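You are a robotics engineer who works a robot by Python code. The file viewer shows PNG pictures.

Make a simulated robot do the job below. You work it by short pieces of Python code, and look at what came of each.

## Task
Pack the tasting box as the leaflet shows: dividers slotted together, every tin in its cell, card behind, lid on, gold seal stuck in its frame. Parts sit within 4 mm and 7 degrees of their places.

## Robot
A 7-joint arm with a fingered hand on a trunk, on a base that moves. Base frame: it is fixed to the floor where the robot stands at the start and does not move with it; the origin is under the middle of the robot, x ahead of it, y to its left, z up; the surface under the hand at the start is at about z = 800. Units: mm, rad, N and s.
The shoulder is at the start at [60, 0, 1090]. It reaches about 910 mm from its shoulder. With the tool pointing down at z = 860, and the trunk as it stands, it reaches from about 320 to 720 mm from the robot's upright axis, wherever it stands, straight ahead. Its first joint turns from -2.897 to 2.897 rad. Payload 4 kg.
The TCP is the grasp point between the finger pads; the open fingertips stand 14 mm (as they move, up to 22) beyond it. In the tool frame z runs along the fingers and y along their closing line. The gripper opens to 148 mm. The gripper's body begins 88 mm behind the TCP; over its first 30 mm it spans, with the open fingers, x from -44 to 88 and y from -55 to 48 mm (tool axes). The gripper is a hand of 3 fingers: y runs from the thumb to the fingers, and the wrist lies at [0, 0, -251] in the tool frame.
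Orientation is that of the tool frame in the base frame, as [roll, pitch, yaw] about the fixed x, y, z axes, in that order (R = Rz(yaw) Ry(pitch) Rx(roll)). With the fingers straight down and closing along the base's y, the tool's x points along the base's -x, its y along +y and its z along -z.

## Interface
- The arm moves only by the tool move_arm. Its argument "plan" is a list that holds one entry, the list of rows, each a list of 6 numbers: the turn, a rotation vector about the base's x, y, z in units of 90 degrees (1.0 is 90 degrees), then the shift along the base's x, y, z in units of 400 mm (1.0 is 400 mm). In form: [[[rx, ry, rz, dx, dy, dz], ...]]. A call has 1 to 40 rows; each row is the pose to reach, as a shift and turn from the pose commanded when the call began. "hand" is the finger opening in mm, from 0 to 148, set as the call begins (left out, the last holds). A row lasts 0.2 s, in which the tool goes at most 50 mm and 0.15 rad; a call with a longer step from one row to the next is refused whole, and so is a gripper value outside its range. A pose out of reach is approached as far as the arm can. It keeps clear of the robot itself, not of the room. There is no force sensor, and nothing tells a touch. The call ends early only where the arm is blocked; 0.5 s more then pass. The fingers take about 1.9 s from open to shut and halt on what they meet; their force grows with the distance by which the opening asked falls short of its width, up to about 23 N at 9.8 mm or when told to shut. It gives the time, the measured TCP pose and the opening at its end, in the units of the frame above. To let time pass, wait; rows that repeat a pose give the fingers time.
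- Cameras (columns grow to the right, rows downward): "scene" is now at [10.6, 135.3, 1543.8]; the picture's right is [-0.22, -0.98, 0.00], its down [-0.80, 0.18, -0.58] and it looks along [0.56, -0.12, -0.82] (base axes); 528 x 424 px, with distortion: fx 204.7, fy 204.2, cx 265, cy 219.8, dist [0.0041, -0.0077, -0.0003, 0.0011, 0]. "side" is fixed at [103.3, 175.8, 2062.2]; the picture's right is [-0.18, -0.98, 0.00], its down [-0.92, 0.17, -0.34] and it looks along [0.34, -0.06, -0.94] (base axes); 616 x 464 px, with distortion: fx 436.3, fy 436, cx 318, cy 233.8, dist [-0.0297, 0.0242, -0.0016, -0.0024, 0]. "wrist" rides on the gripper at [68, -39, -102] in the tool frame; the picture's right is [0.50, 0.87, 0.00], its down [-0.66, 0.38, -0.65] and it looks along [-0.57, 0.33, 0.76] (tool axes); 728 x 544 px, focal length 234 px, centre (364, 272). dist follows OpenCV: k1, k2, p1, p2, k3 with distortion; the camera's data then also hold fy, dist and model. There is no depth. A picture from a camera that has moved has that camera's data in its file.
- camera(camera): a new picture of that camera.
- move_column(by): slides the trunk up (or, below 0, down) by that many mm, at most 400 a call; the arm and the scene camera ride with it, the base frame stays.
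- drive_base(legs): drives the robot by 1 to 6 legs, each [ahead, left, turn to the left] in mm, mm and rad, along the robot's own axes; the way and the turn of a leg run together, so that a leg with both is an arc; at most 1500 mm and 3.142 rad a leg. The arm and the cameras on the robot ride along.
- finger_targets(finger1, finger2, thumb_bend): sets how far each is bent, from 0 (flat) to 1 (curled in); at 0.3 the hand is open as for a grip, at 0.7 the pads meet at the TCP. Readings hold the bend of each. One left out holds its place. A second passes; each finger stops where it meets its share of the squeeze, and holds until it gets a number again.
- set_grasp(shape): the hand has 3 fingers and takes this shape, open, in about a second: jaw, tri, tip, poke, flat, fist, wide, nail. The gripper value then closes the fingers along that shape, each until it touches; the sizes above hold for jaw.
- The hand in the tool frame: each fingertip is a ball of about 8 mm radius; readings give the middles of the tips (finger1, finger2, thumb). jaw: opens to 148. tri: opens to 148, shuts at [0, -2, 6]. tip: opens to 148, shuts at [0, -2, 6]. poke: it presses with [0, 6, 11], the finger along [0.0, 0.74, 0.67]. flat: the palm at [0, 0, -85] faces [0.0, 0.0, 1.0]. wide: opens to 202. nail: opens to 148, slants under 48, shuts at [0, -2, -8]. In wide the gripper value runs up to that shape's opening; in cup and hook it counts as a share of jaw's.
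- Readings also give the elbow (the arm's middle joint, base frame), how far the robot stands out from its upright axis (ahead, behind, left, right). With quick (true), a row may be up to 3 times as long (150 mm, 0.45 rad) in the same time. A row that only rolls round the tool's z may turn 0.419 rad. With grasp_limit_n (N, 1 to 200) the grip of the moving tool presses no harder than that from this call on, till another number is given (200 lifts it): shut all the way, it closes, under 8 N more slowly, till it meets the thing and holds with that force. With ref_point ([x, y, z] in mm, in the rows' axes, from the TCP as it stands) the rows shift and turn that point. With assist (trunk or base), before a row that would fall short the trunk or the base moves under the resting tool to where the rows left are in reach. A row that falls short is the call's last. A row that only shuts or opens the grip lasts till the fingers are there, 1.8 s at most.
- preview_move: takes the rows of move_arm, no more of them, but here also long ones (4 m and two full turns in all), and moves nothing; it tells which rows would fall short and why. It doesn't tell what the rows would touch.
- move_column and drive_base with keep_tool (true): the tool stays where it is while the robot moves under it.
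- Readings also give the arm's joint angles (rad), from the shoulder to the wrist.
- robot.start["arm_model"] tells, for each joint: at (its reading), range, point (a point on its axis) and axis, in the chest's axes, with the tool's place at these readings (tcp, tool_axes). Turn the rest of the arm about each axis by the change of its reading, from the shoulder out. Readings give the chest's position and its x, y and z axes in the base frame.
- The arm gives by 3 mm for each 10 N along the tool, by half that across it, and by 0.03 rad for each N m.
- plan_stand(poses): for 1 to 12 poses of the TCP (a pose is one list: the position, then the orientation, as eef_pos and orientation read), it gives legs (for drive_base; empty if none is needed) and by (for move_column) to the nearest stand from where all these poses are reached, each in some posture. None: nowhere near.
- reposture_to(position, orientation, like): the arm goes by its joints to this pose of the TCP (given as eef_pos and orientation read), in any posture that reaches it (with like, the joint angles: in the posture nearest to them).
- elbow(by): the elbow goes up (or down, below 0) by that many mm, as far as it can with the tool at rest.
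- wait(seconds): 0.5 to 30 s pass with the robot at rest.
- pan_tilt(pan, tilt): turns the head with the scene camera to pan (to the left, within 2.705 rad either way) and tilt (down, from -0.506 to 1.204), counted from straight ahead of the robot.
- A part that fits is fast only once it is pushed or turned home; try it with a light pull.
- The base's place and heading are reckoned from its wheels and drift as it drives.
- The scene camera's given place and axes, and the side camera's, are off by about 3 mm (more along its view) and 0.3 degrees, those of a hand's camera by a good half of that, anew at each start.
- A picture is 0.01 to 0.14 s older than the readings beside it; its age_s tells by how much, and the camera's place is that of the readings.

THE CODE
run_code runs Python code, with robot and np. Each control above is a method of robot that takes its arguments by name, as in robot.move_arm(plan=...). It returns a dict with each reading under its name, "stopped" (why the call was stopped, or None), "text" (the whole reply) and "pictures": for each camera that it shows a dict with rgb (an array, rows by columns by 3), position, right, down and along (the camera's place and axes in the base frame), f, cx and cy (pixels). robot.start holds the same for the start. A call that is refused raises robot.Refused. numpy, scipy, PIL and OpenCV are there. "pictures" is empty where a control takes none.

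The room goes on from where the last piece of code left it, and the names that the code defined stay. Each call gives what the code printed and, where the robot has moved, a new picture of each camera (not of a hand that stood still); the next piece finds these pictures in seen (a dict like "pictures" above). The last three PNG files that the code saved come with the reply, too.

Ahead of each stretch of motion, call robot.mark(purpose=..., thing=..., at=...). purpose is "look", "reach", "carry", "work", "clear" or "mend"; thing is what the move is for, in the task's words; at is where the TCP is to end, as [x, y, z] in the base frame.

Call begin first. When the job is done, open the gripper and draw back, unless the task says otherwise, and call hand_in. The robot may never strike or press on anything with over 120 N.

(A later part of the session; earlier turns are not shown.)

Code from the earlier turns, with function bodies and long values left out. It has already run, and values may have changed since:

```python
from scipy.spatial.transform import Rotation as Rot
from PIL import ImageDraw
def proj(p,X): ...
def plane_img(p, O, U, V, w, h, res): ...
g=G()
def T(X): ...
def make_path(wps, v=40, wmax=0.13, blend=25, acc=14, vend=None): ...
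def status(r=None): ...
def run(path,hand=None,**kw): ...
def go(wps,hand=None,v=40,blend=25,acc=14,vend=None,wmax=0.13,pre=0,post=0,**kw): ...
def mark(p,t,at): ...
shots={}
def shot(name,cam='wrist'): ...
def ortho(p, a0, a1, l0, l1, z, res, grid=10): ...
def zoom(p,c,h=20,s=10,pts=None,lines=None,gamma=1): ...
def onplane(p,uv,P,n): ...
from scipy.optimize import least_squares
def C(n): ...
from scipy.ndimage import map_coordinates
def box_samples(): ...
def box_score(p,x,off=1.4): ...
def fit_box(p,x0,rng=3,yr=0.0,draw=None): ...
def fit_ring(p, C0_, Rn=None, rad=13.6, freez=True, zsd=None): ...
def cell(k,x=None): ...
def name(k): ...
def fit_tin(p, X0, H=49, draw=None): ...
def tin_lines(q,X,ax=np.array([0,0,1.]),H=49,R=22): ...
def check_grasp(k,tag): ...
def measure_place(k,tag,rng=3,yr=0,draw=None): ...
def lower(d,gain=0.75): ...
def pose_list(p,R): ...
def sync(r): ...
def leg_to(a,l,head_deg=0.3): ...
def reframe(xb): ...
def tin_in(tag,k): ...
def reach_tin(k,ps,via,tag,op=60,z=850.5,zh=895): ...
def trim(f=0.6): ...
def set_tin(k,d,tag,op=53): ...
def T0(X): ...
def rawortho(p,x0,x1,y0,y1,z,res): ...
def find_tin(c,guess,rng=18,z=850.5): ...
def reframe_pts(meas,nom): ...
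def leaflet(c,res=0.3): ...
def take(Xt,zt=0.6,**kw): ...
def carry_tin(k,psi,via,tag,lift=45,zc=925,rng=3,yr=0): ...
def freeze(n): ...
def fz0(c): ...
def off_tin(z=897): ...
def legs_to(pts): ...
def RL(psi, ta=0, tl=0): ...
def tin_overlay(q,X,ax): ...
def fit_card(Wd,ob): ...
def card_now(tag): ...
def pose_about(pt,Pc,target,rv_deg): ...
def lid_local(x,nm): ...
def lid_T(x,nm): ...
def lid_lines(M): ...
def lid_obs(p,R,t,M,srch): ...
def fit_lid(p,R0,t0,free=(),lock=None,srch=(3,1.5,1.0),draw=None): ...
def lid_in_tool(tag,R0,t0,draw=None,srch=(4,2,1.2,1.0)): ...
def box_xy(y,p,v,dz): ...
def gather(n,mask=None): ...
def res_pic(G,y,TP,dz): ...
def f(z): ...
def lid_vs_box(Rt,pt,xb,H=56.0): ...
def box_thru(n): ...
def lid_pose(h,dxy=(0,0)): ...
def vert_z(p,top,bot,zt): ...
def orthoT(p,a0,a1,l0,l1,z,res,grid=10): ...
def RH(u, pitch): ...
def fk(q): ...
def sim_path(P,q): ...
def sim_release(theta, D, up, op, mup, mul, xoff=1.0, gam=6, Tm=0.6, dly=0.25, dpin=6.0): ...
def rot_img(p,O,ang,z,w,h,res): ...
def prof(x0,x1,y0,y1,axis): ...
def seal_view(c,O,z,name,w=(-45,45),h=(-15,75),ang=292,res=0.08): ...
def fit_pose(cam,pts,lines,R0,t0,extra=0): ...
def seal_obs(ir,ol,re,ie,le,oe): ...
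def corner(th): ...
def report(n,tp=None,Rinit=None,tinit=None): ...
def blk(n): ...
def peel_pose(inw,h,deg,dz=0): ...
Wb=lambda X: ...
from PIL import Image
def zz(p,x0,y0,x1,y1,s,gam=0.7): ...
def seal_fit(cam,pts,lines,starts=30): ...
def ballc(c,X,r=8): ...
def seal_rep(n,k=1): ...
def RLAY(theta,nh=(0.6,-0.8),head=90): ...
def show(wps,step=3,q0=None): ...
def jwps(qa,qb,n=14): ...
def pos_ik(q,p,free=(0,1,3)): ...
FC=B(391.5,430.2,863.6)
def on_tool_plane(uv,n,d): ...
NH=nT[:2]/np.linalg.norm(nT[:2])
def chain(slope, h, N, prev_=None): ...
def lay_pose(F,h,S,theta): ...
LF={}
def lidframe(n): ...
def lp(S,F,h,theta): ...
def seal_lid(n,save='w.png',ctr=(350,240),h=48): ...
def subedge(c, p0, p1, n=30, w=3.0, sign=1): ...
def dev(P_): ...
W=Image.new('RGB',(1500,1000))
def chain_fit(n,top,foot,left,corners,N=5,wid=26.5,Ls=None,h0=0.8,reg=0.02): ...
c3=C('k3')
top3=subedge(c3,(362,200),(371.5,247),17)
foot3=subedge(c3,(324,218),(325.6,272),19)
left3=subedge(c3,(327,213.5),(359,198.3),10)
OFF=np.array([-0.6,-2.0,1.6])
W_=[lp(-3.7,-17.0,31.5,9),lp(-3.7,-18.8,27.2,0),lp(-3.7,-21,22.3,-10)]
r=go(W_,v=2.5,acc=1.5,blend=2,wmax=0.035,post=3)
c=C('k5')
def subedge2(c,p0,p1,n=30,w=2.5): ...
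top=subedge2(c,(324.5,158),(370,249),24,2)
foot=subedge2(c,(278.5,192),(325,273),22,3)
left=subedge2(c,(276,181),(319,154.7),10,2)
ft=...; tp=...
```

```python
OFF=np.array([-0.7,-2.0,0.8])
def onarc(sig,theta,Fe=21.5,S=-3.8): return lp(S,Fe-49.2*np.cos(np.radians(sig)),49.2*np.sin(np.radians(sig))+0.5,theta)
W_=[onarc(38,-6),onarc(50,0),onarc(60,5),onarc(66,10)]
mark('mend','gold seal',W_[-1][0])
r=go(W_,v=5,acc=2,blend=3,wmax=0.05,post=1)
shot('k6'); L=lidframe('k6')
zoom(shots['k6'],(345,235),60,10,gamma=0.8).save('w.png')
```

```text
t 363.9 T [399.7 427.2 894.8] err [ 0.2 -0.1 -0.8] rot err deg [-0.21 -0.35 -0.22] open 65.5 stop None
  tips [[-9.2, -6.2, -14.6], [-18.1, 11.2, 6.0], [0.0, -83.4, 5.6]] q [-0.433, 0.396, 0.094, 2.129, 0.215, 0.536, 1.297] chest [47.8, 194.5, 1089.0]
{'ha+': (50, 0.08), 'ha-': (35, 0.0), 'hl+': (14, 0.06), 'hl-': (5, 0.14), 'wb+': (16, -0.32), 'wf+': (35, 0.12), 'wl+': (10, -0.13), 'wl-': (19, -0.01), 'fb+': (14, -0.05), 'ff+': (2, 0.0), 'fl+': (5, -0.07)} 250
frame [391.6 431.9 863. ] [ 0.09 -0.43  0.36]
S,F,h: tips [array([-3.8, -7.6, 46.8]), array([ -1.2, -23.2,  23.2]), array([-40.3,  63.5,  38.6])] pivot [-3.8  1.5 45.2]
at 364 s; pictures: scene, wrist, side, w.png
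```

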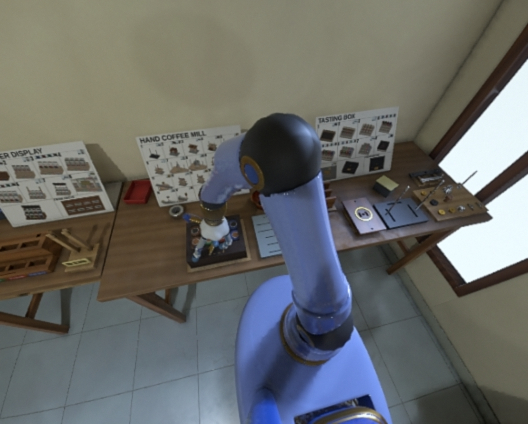

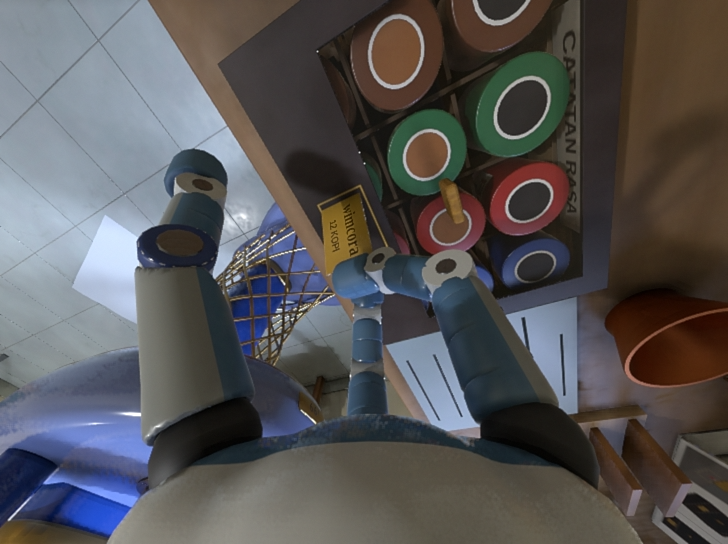

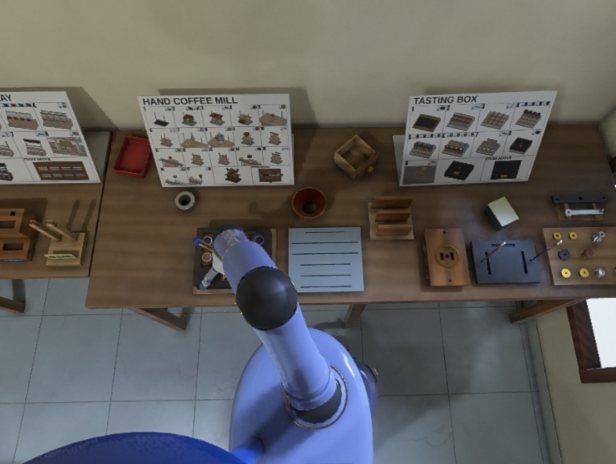

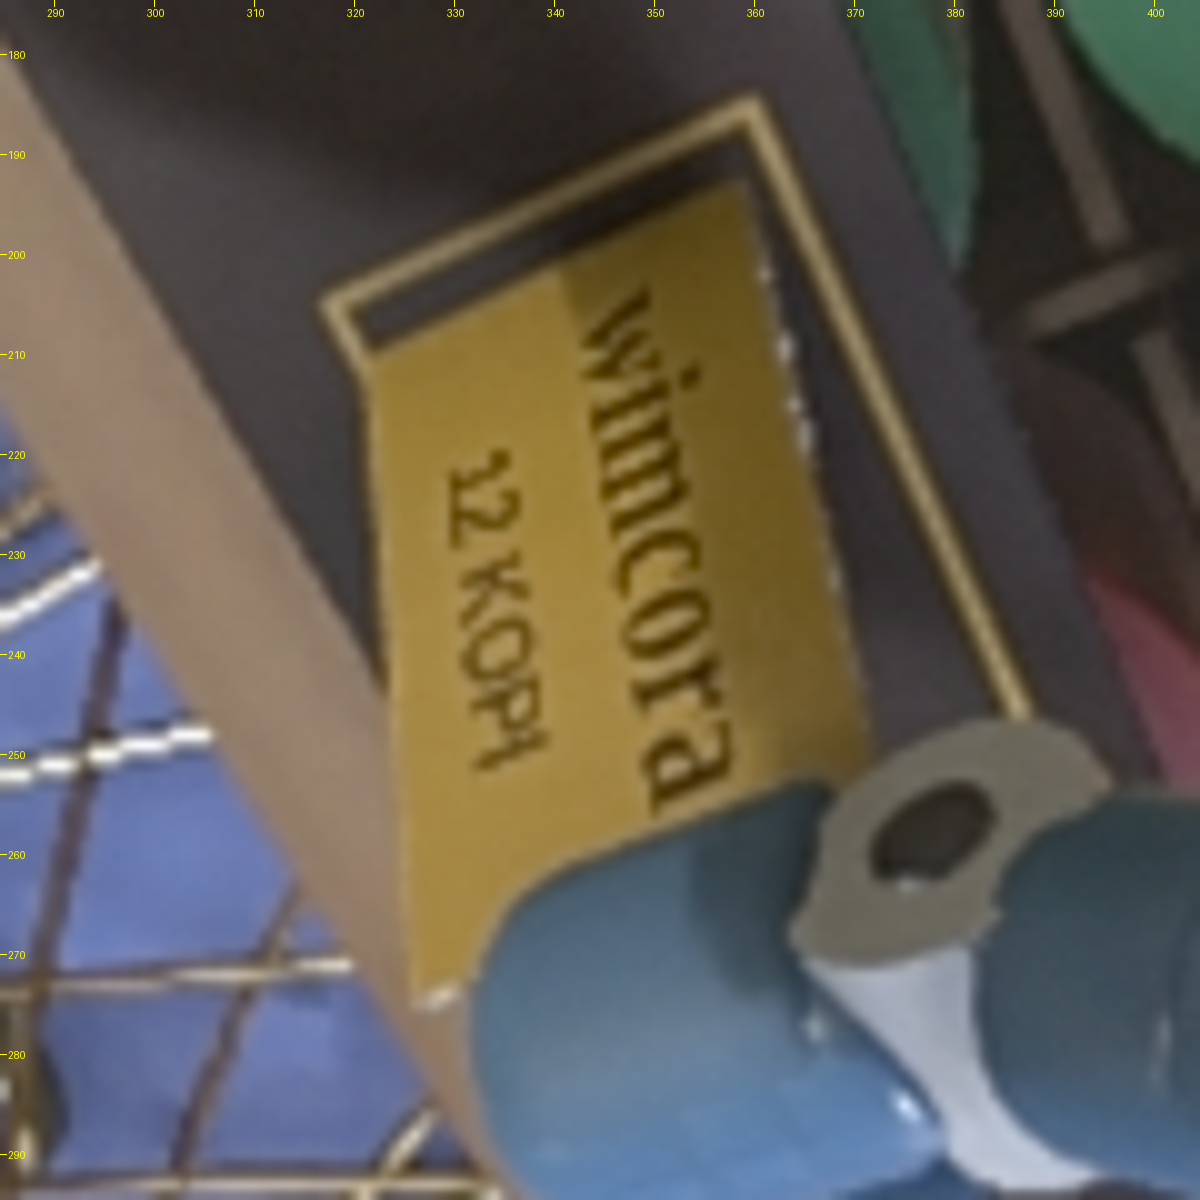

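```python
mark('carry','gold seal',lp(-3.6,-2,29,-4)[0])
r=robot.finger_targets(thumb_bend=0.612,finger2=0.53); g.last=r; status(r)
r=robot.wait(seconds=0.8); g.last=r; status(r)
shot('k7')
zoom(shots['k7'],(345,235),60,10,gamma=0.8).save('w.png')
```

```text
t 365.2 T [399.6 427.3 894.8] err [ 0.  -0.  -0.8] rot err deg [-0.18 -0.39 -0.34] open 21.7 stop None
  tips [[-9.2, -6.2, -14.6], [-34.3, 18.8, 6.2], [0.3, -32.0, 10.2]] q [-0.433, 0.396, 0.094, 2.129, 0.216, 0.538, 1.297] chest [47.8, 194.5, 1089.0]
t 366.0 T [399.6 427.3 894.8] err [ 0.  -0.  -0.8] rot err deg [-0.18 -0.39 -0.34] open 13.9 stop None
  tips [[-9.2, -6.2, -14.6], [-34.3, 18.8, 6.2], [0.0, -24.6, 5.5]] q [-0.433, 0.396, 0.094, 2.129, 0.216, 0.538, 1.297] chest [47.8, 194.5, 1089.0]
at 366 s; pictures: scene, wrist, side, w.png
```

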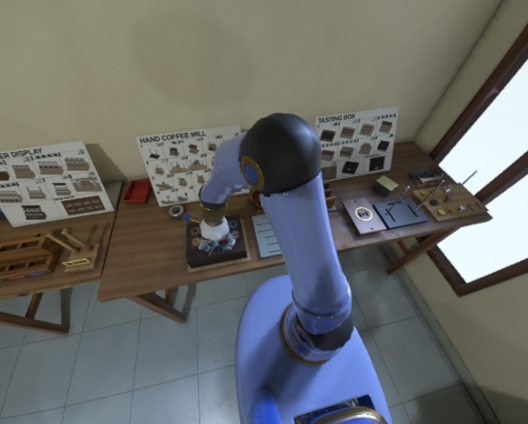

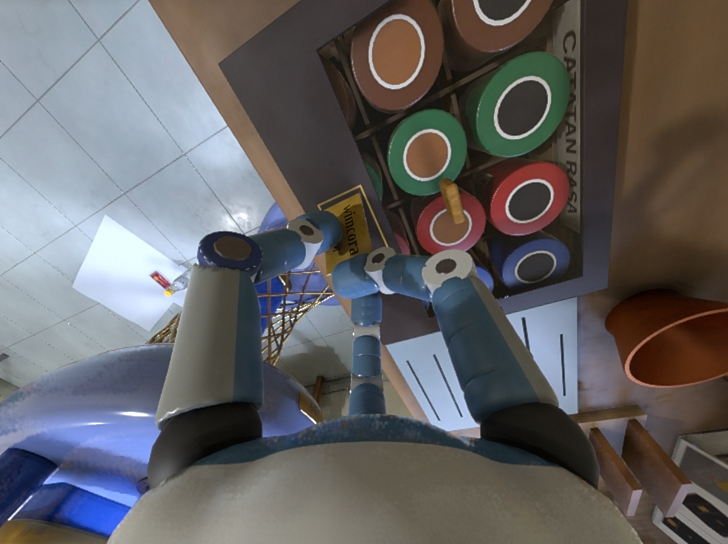

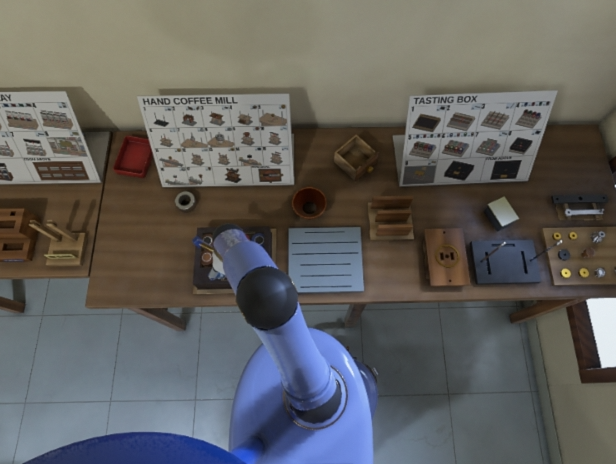

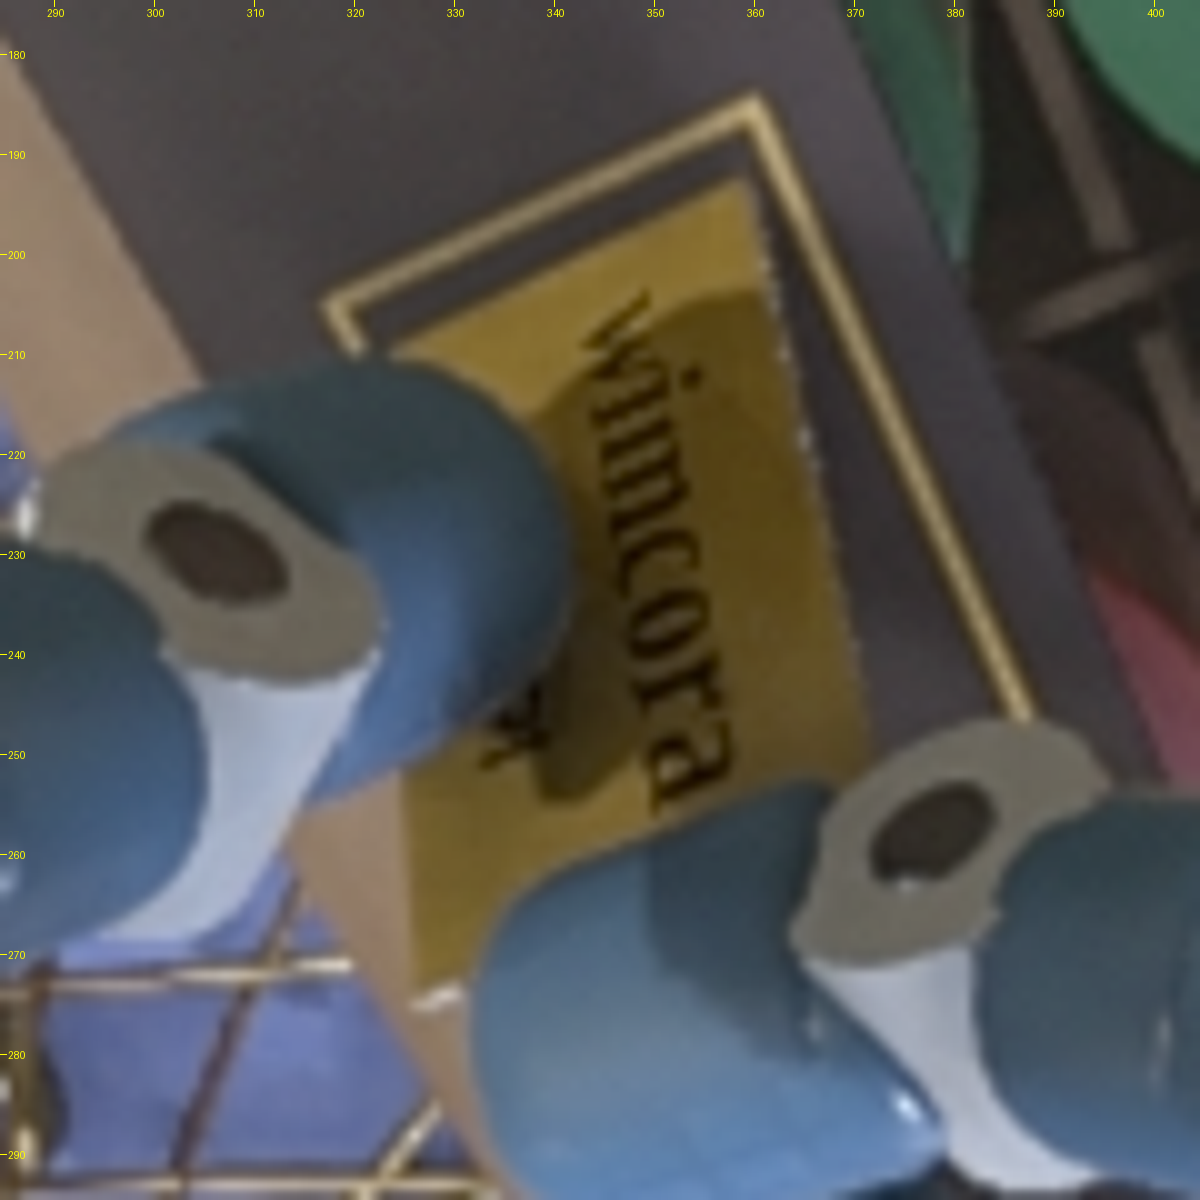

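```python
OFF=np.array([-0.4,-2.0,1.2])
W_=[lp(-3.4,-1.0,40,6),lp(-3.3,-2.5,35,1),lp(-3.2,-2.5,30.5,-3)]
mark('carry','gold seal',W_[-1][0])
r=go(W_,v=2.5,acc=1.5,blend=2,wmax=0.035,post=2)
shot('k8'); shot('k8s','scene'); L=lidframe('k8')
zoom(shots['k8'],(340,230),60,10,gamma=0.8).save('w.png')
```

```text
t 368.1 T [400.7 420.2 883.9] err [ 0.8 -0.5  1.9] rot err deg [-0.15 -0.46 -0.15] open 14.0 stop None
  tips [[-9.2, -6.2, -14.6], [-34.3, 18.8, 6.2], [0.0, -24.6, 5.5]] q [-0.679, 0.473, -0.07, 2.033, -0.028, 0.663, 1.597] chest [47.9, 194.6, 1089.0]
{'ha+': (44, 0.11), 'ha-': (36, -0.02), 'hl-': (8, 0.06), 'wb+': (27, -0.31), 'wf+': (34, 0.15), 'wl-': (10, 0.0), 'fb+': (16, -0.13), 'ff+': (1, 0.25), 'fl+': (4, -0.06)} 201
frame [392.1 431.6 863.9] [-0.05 -0.32  0.45]
S,F,h: tips [array([ -3.8, -11.2,  34.8]), array([-10.1, -47.2,  15.9]), array([-6.7,  8. , 13.6])] pivot [-3.8 -2.7 31.1]
at 368 s; pictures: scene, wrist, side, w.png
```

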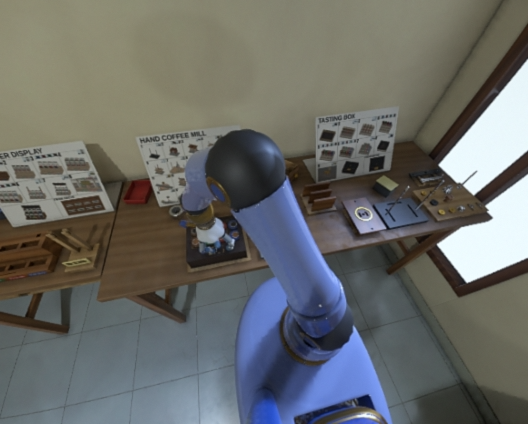

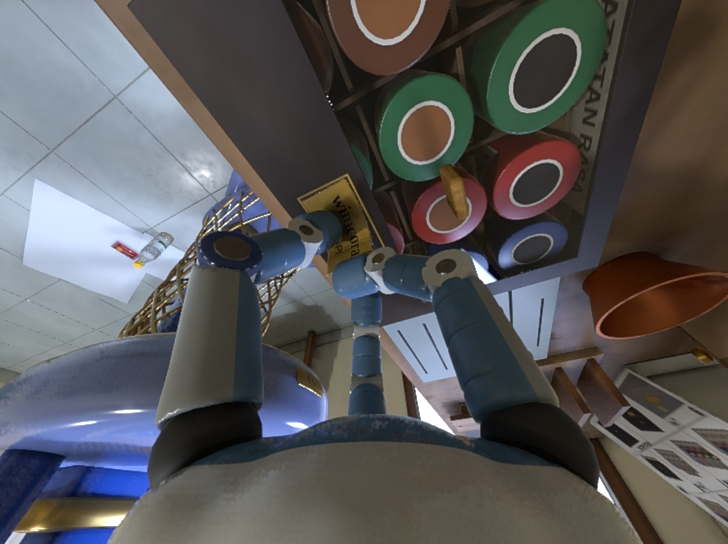

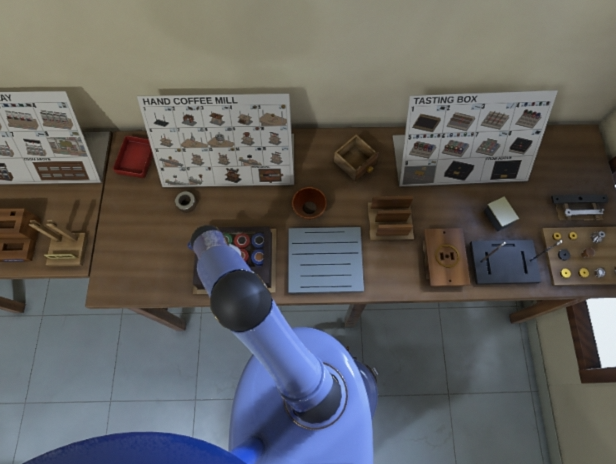

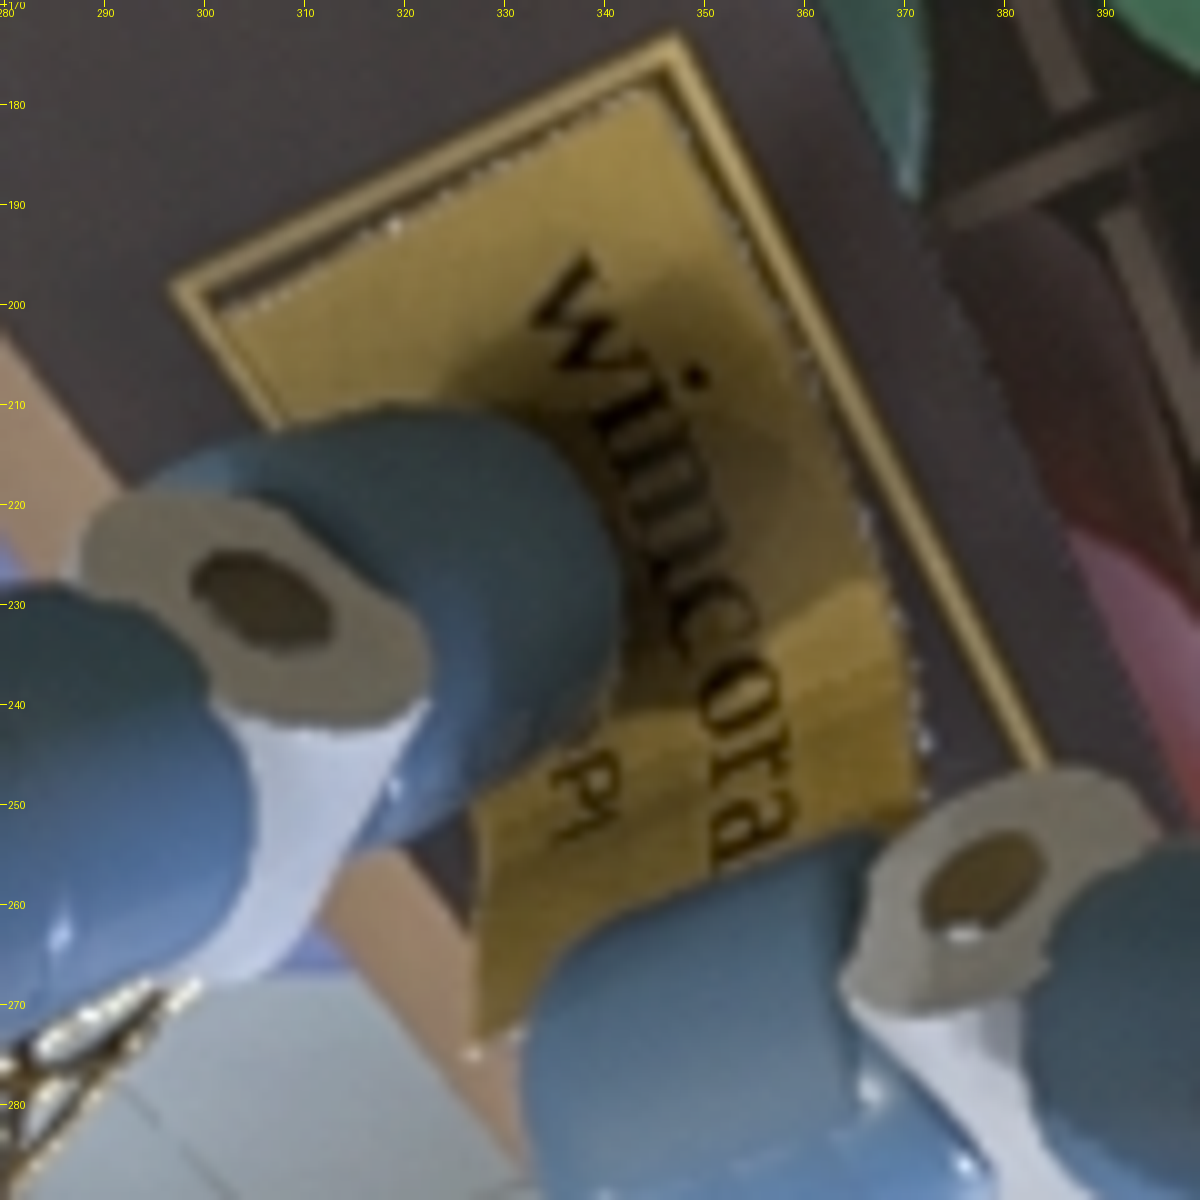

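```python
c=C('k8');Rl,fc=LF['k8']
def onlid(c,uv,n,h=0.7):
    Rl,fc=LF[n]; return np.round(Rl.inv().apply(onplane(c,uv,fc+Rl.apply([0,0,h]),Rl.apply([0,0,1]))-fc),1)
print(onlid(c,[(344.8,178.0),(320,191.2),(301.5,201.0),(350,187.3),(355,196.3),(360,205.6),(302.8,202.5),(308.7,211)],'k8'))
print('frame',onlid(c,[(346.5,174.7),(298.5,198.8),(320,187.8),(361,200)],'k8',0))
im=ortho(c,fc@g.W[:,0]-g.O@g.W[:,0]-25,fc@g.W[:,0]-g.O@g.W[:,0]+25,fc@g.W[:,1]-g.O@g.W[:,1]-20,fc@g.W[:,1]-g.O@g.W[:,1]+40,fc[2]+0.5,0.06,grid=0); im.save('w.png')
```

```text
[[ 13.1  25.5   0.7]
 [ -1.8  25.    0.7]
 [-13.6  24.6   0.7]
 [ 13.2  20.1   0.7]
 [ 13.3  14.6   0.7]
 [ 13.4   8.6   0.7]
 [-13.5  23.6   0.7]
 [-13.5  18.    0.7]]
frame [[ 14.4  26.3  -0. ]
 [-14.6  26.1   0. ]
 [ -1.1  26.3  -0. ]
 [ 15.2  11.   -0. ]]
at 368 s; pictures: w.png
```

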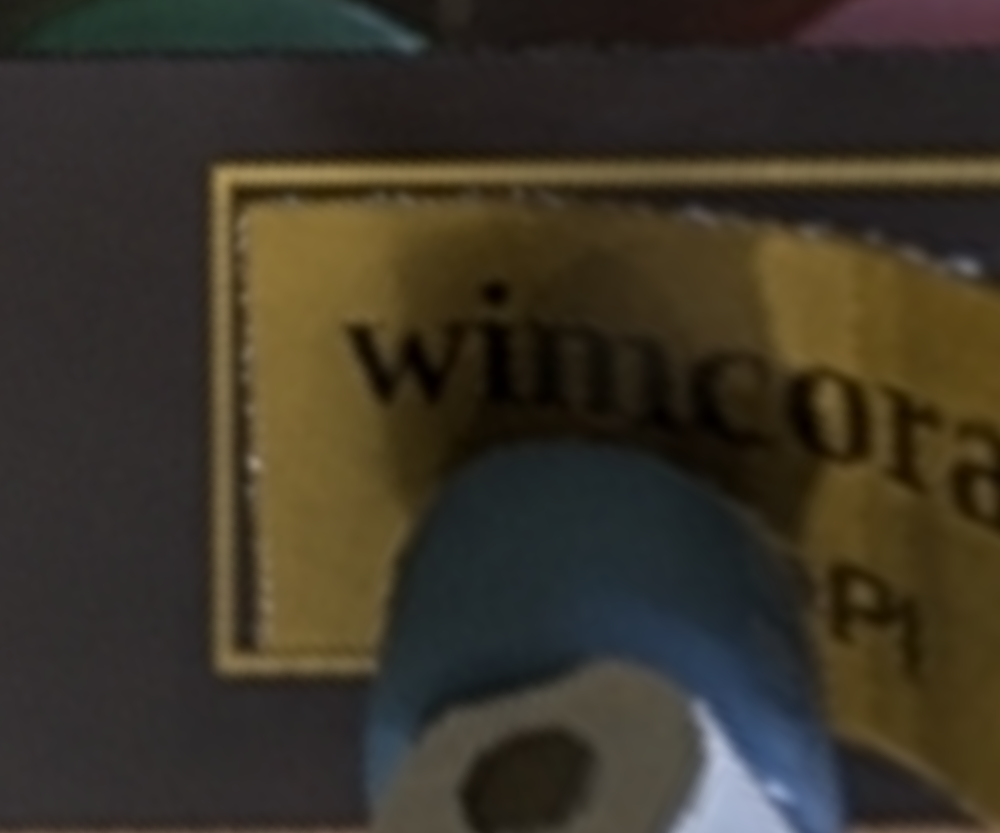

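```python
p_pre=g.p.copy()
tg_=g.p+g.W@np.array([0,-0.2,-9.3])
mark('work','gold seal',tg_)
r=go([(tg_,g.R)],v=1.8,acc=1.0,post=4)
shot('k9'); L=lidframe('k9')
zoom(shots['k9'],(335,225),60,10,gamma=0.8).save('w.png')
```

```text
t 370.8 T [401.3 420.  877.4] err [ 1.5 -0.5  4.7] rot err deg [ 0.02  0.   -0.16] open 9.3 stop None
  tips [[-10.6, -6.2, -13.2], [-34.3, 18.8, 6.2], [-0.5, -21.1, 2.9]] q [-0.675, 0.492, -0.066, 2.032, -0.019, 0.649, 1.592] chest [47.4, 194.6, 1089.0]
{'ha+': (44, 0.11), 'ha-': (33, -0.04), 'hl-': (9, 0.12), 'wb+': (31, -0.32), 'wf+': (34, 0.18), 'wl-': (11, -0.03), 'fb+': (1, -0.19), 'ff+': (1, -0.15), 'fl+': (9, -0.01)} 190
frame [390.9 431.9 862.8] [-0.05 -0.33  0.45]
S,F,h: tips [array([ -6. , -10.8,  26.1]), array([-11.2, -45.8,   8.5]), array([-6.3,  6.3,  9.1])] pivot [-4.8 -1.4 23.8]
at 371 s; pictures: scene, wrist, side, w.png
```

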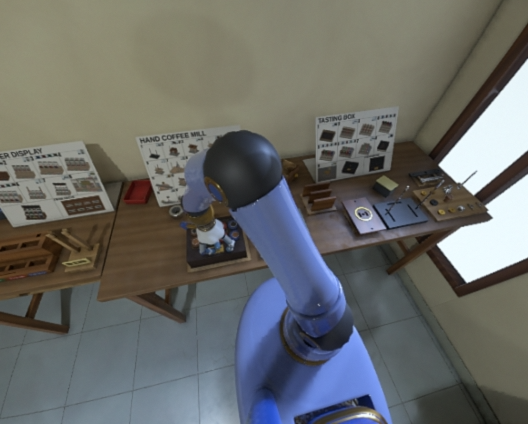

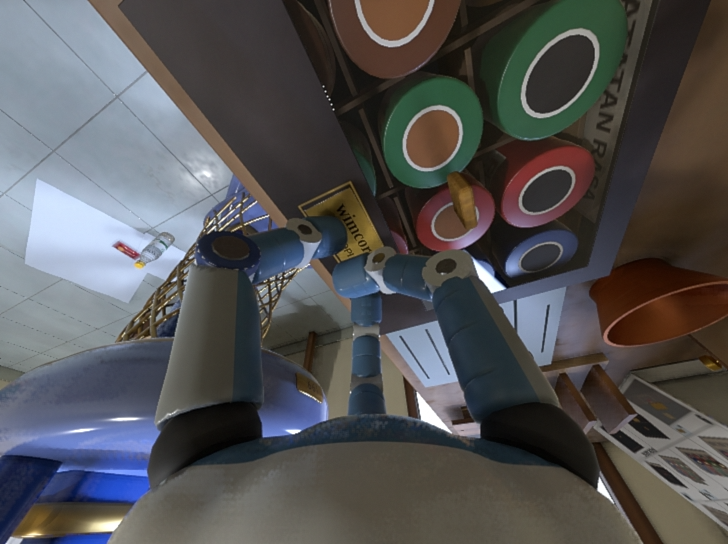

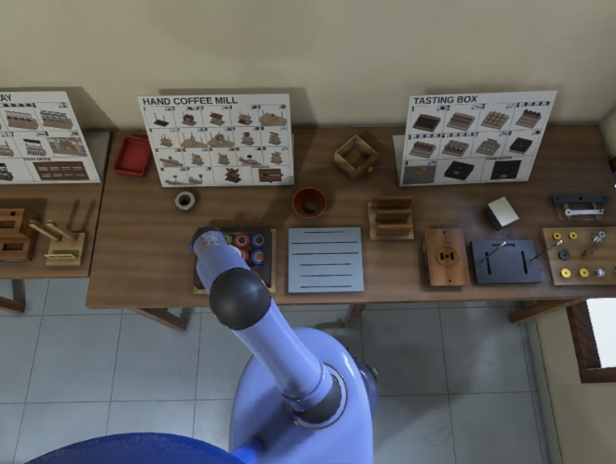

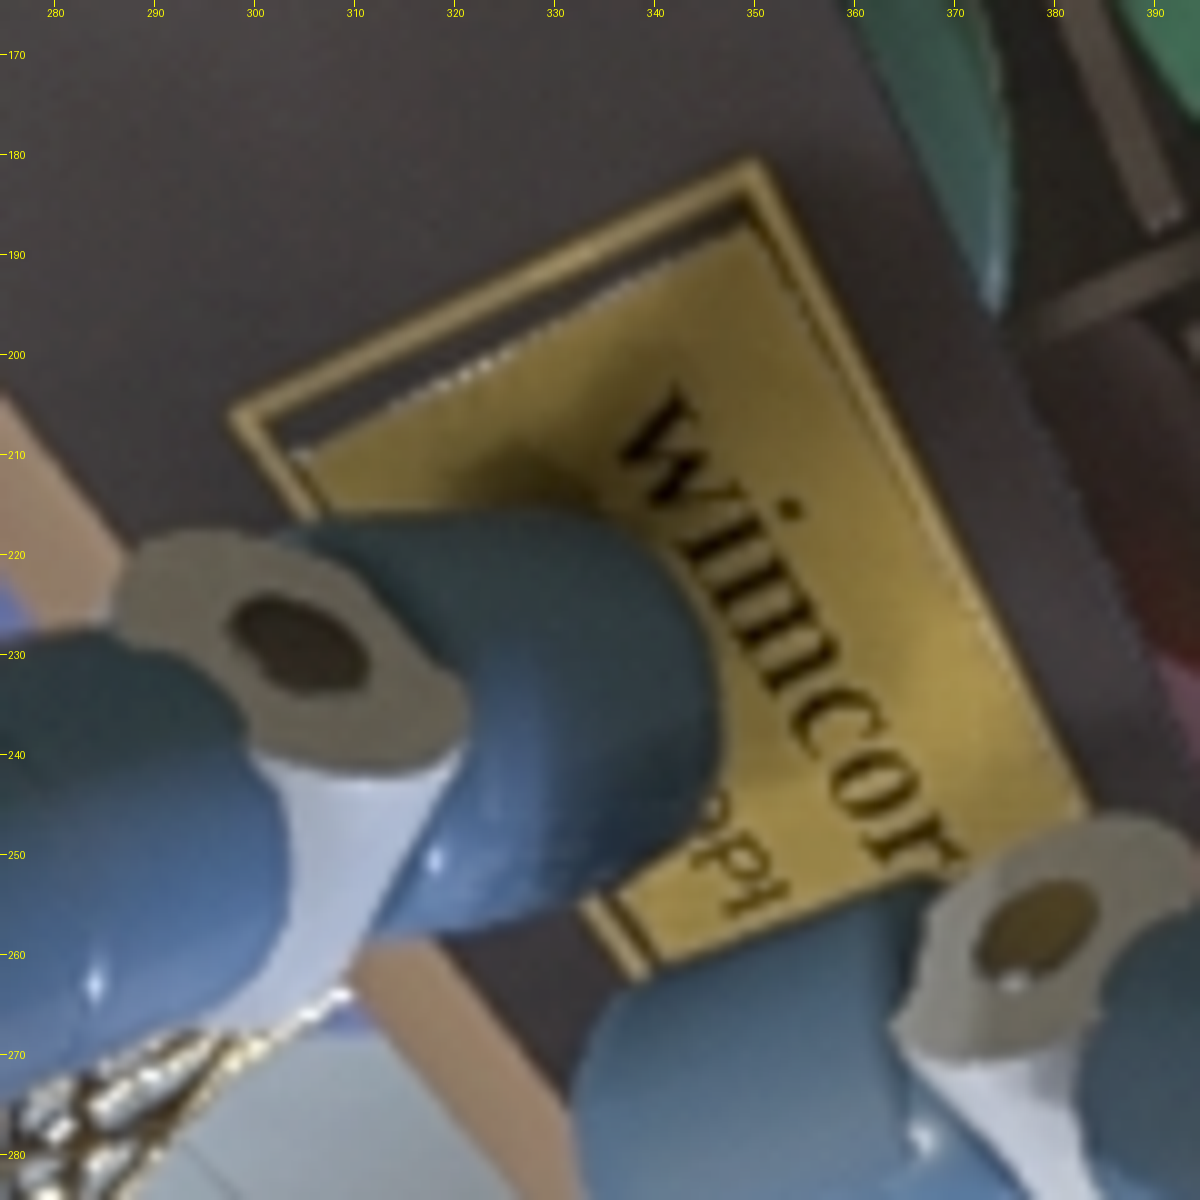

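```python
c=C('k9')
print(onlid(c,[(348.5,186.8),(325,199.2),(304,210.2),(360,206.6),(372,227),(382,244.5),(336.3,254),(340.6,260.3),(307.5,215)],'k9',0.7))
def lid_view(n,save,res=0.07,h=0.4):
    c=C(n);Rl,fc=LF[n]
    img=plane_img(c,fc+Rl.apply([25,40,h]),Rl.apply([0,-1,0]),Rl.apply([-1,0,0]),80,52,res)
    im=Image.fromarray((255*(img/255.)**0.8).astype(np.uint8));d_=ImageDraw.Draw(im)
    for F in range(-35,40,5):
        d_.text(((40-F)/res-6,2),str(F),fill=(255,0,0))
        for S in range(-25,25,5): d_.point([((40-F)/res+i,(25-S)/res+j) for i,j in((0,0),(1,0),(0,1),(-1,0),(0,-1))],fill=(255,0,0));d_.text((2,(25-S)/res-5),str(S),fill=(255,0,0))
    im.save(save);return img
lid_view('k9','w.png');
```

```text
[[ 13.1  24.8   0.7]
 [ -0.4  24.2   0.7]
 [-13.4  23.7   0.7]
 [ 13.6  13.1   0.7]
 [ 14.2  -0.8   0.7]
 [ 14.7 -14.3   0.7]
 [-12.9  -8.9   0.7]
 [-13.  -14.4   0.7]
 [-13.3  20.6   0.7]]
at 371 s; pictures: w.png
```

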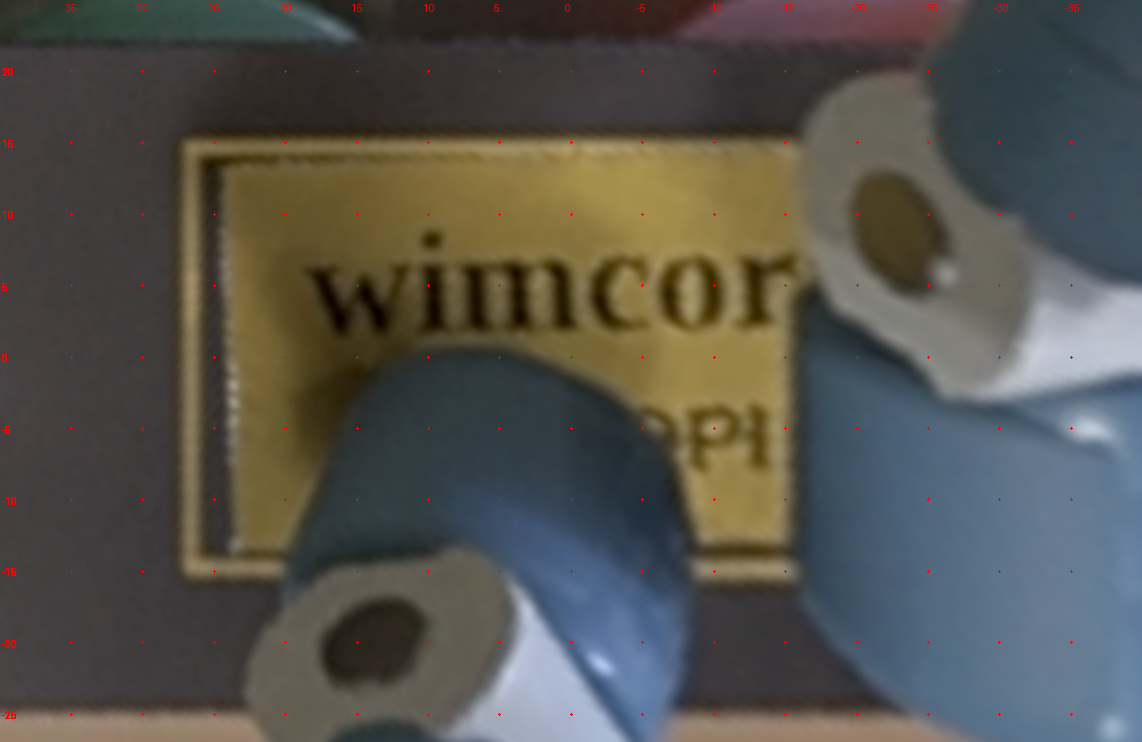

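```python
Rv=RLAY(0,NH,90.3)
def tcp_at(S,F,htip): return FC+g.W@np.array([S,F,htip+6])-g.W@OFF
OFF=np.array([-0.4,-1.8,1.2])
print(T(g.p),T(tcp_at(-1,-15,22)))
mark('work','gold seal',tcp_at(-1,-15,22))
r=go([(g.p+[0,0,11],g.R)],v=4,acc=2,vend=8)
r=go([(g.p+[0,0,4],g.R),(tcp_at(-1,-15,22),Rv)],hand=24,v=5,acc=4,blend=4,post=1)
shot('k10'); L=lidframe('k10')
zoom(shots['k10'],(335,215),70,9,gamma=0.8).save('w.png'); lid_view('k10','w2.png');
```

```text
[399.8 420.5 872.7] [390.9 417.  890.4]
t 372.1 T [401.2 420.9 885.5] err [1.3 0.4 1.8] rot err deg [-0.14 -0.18 -0.21] open 8.3 stop None
  tips [[-10.6, -6.2, -13.2], [-34.3, 18.8, 6.2], [0.2, -18.5, 3.3]] q [-0.679, 0.469, -0.072, 2.032, -0.024, 0.67, 1.593] chest [47.9, 194.6, 1089.0]
t 373.3 T [393.1 416.5 891.4] err [ 2.2 -0.5  1. ] rot err deg [-0.11 -0.5  -0.31] open 22.9 stop None
  tips [[16.4, 8.3, 5.3], [-17.4, 9.8, 6.2], [-0.4, -19.9, 6.4]] q [-0.637, 0.417, -0.044, 2.093, 0.019, 0.625, 1.539] chest [47.7, 194.4, 1089.0]
{'ha+': (43, 0.12), 'ha-': (40, -0.04), 'hl-': (9, 0.18), 'wb+': (19, -0.24), 'wf+': (30, 0.09), 'wl-': (19, -0.01), 'fb+': (1, -0.08), 'ff+': (3, -0.04), 'fl+': (9, -0.08)} 202
frame [392.2 431.8 861.5] [ 0.14 -0.45  0.46]
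S,F,h: tips [array([ 17.3, -12.5,  23.4]), array([ -9.6, -33. ,  22.5]), array([-12.6,   1.1,  22.2])] pivot [-12.   -6.4  40. ]
at 373 s; pictures: scene, wrist, side, w.png, w2.png
```

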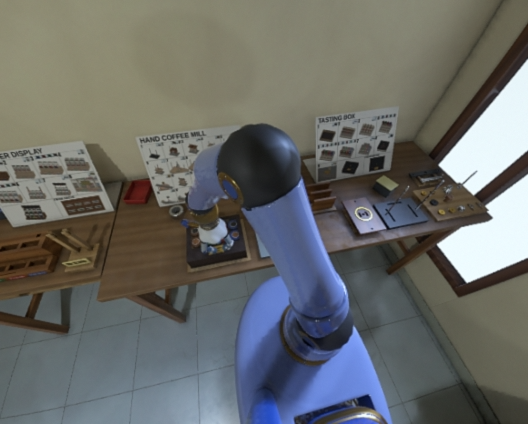

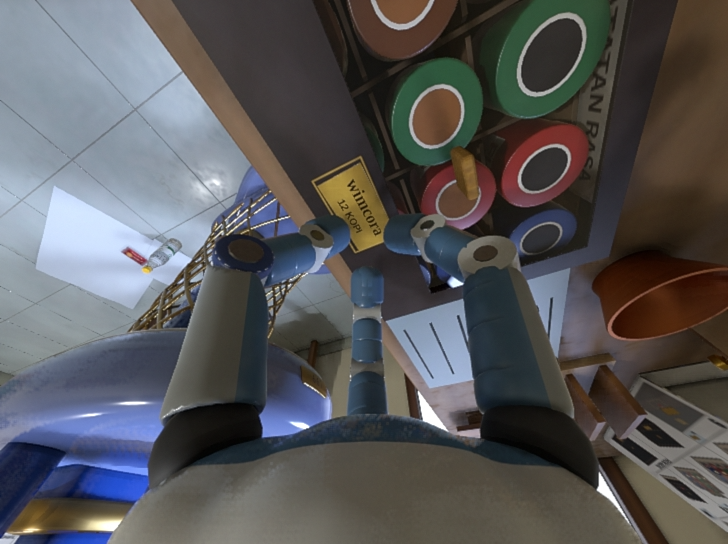

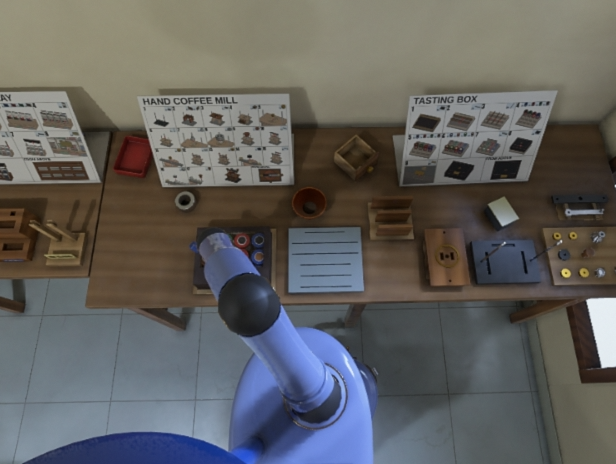

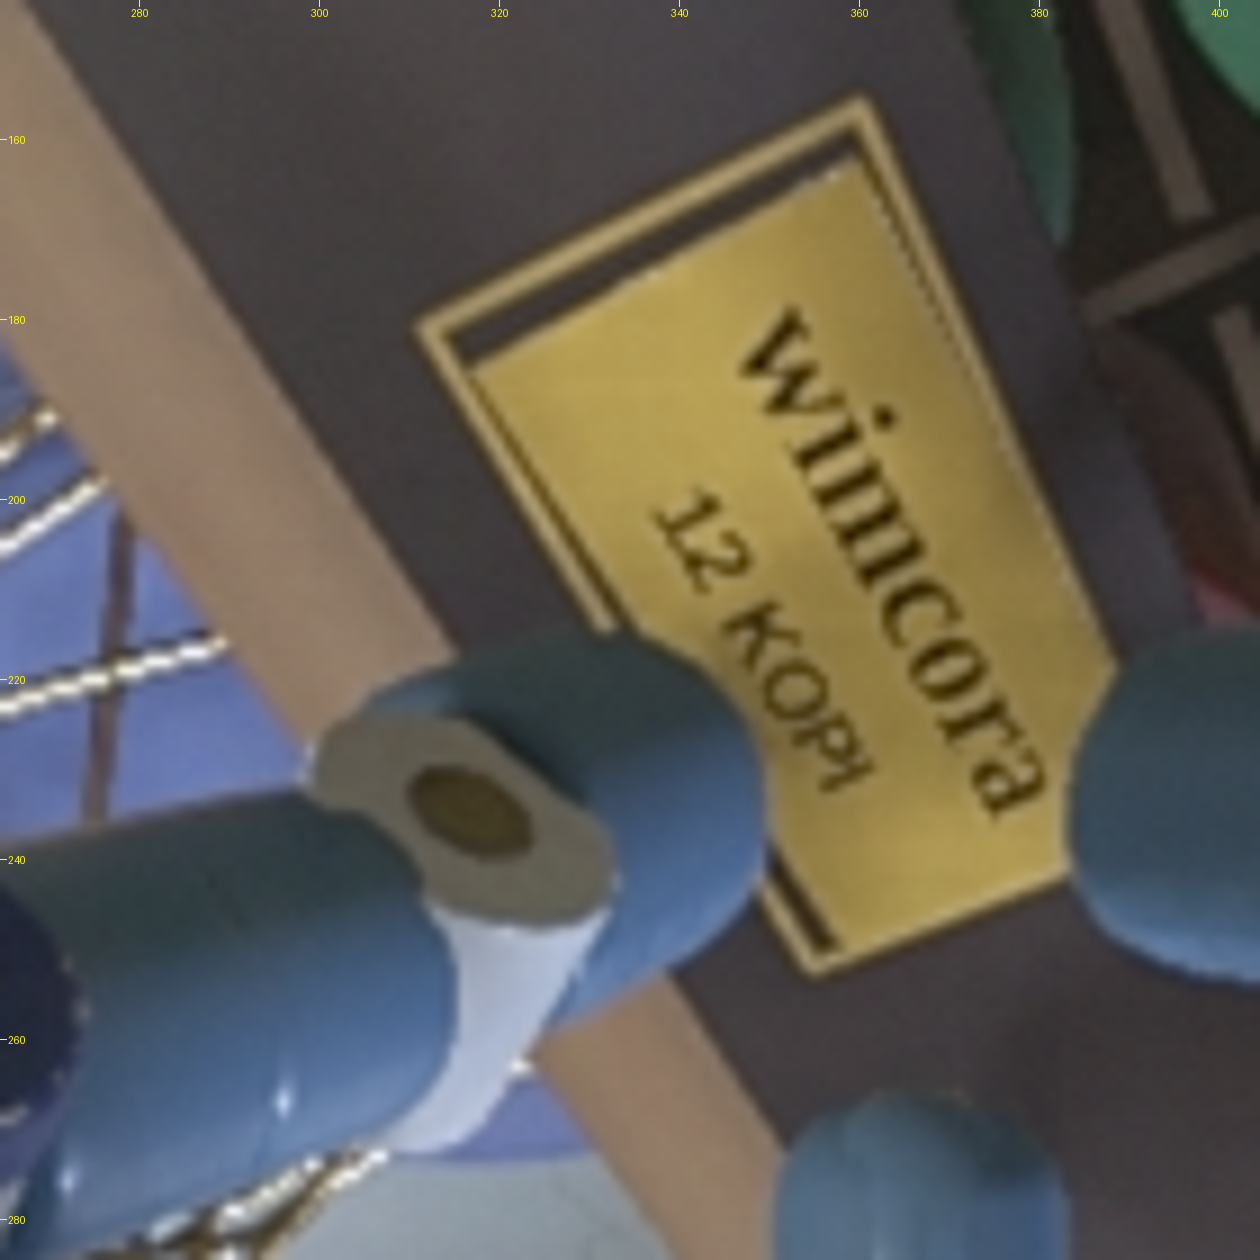

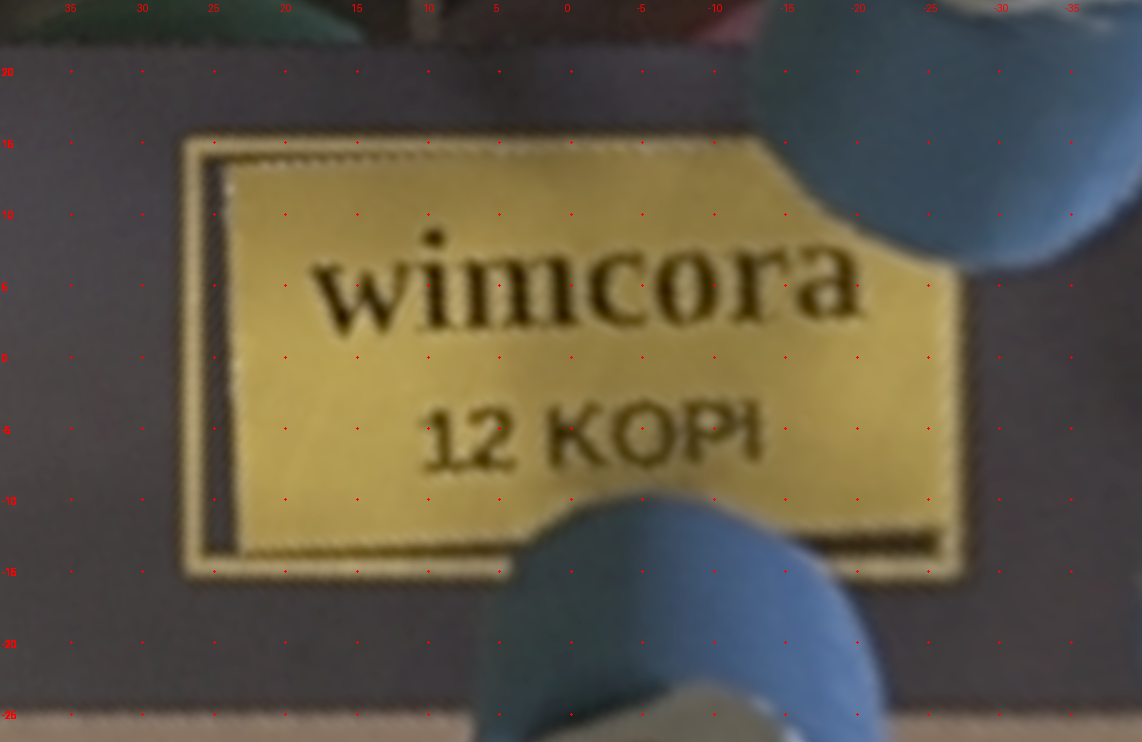

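```python
OFF=np.array([-0.6,-1.8,1.6])
def dab(F,Fnext,name,hand=None,pre=0):
    mark('work','gold seal',tcp_at(0,F,8.7))
    P=make_path([(tcp_at(0,F,13),Rv),(tcp_at(0,F,1.7),Rv)],v=3.2,acc=2,blend=2)
    r=run([(g.p,g.R)]*pre+P+[P[-1]]*3,hand)
    shot(name+'p'); lidframe(name+'p')
    r=go([(tcp_at(0,F,13.5),Rv),(tcp_at(0,Fnext,15),Rv)],v=5,acc=3,blend=2)
    shot(name); lidframe(name)
dab(-17,-1,'k11',hand=0)
lid_view('k11p','w.png');lid_view('k11','w2.png');
```

```text
t 375.5 T [396.2 413.9 878.6] err [ 4.1 -1.1  8.9] rot err deg [-0.04 -0.59 -0.2 ] open 0.0 stop None
  tips [[4.9, 2.7, 5.8], [-5.0, 2.6, 5.5], [0.6, -6.1, 6.0]] q [-0.628, 0.452, -0.044, 2.094, 0.023, 0.586, 1.529] chest [47.2, 195.0, 1087.9]
{'ha+': (42, 0.12), 'ha-': (39, -0.01), 'hl-': (10, 0.13), 'wb+': (23, -0.29), 'wf+': (30, 0.04), 'wl-': (19, -0.03), 'fb+': (1, -0.05), 'ff+': (1, 0.01), 'fl+': (9, -0.03)} 195
frame [391.5 430.9 863.1] [-0.1  -0.39  0.56]
S,F,h: tips [array([  7.4, -16.6,   9.2]), array([ -0.8, -22.1,   9.5]), array([ -1.2, -11.8,   9. ])] pivot [-9.3 -8.6 26.3]
t 377.2 T [392.5 431.  884.4] err [ 0.4 -0.   1.4] rot err deg [-0.31 -0.22 -0.14] open 0.0 stop None
  tips [[4.9, 2.7, 5.8], [-5.0, 2.6, 5.5], [0.6, -6.1, 6.0]] q [-0.665, 0.454, -0.044, 2.058, 0.021, 0.63, 1.567] chest [47.9, 194.6, 1088.6]
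{'ha+': (47, 0.1), 'ha-': (38, -0.02), 'hl+': (6, 0.08), 'hl-': (7, 0.16), 'wb+': (20, -0.37), 'wf+': (32, 0.04), 'wl+': (2, 0.01), 'wl-': (12, -0.0), 'fb+': (1, -0.23), 'ff+': (1, 0.0), 'fl+': (9, -0.12)} 208
frame [392.2 431.7 863.8] [ 0.04 -0.26  0.52]
S,F,h: tips [array([ 5.2, -0.4, 15.6]), array([-3. , -6. , 15.9]), array([-3.4,  4.3, 15.4])] pivot [-11.5   7.6  32.7]
at 377 s; pictures: scene, wrist, side, w.png, w2.png
```

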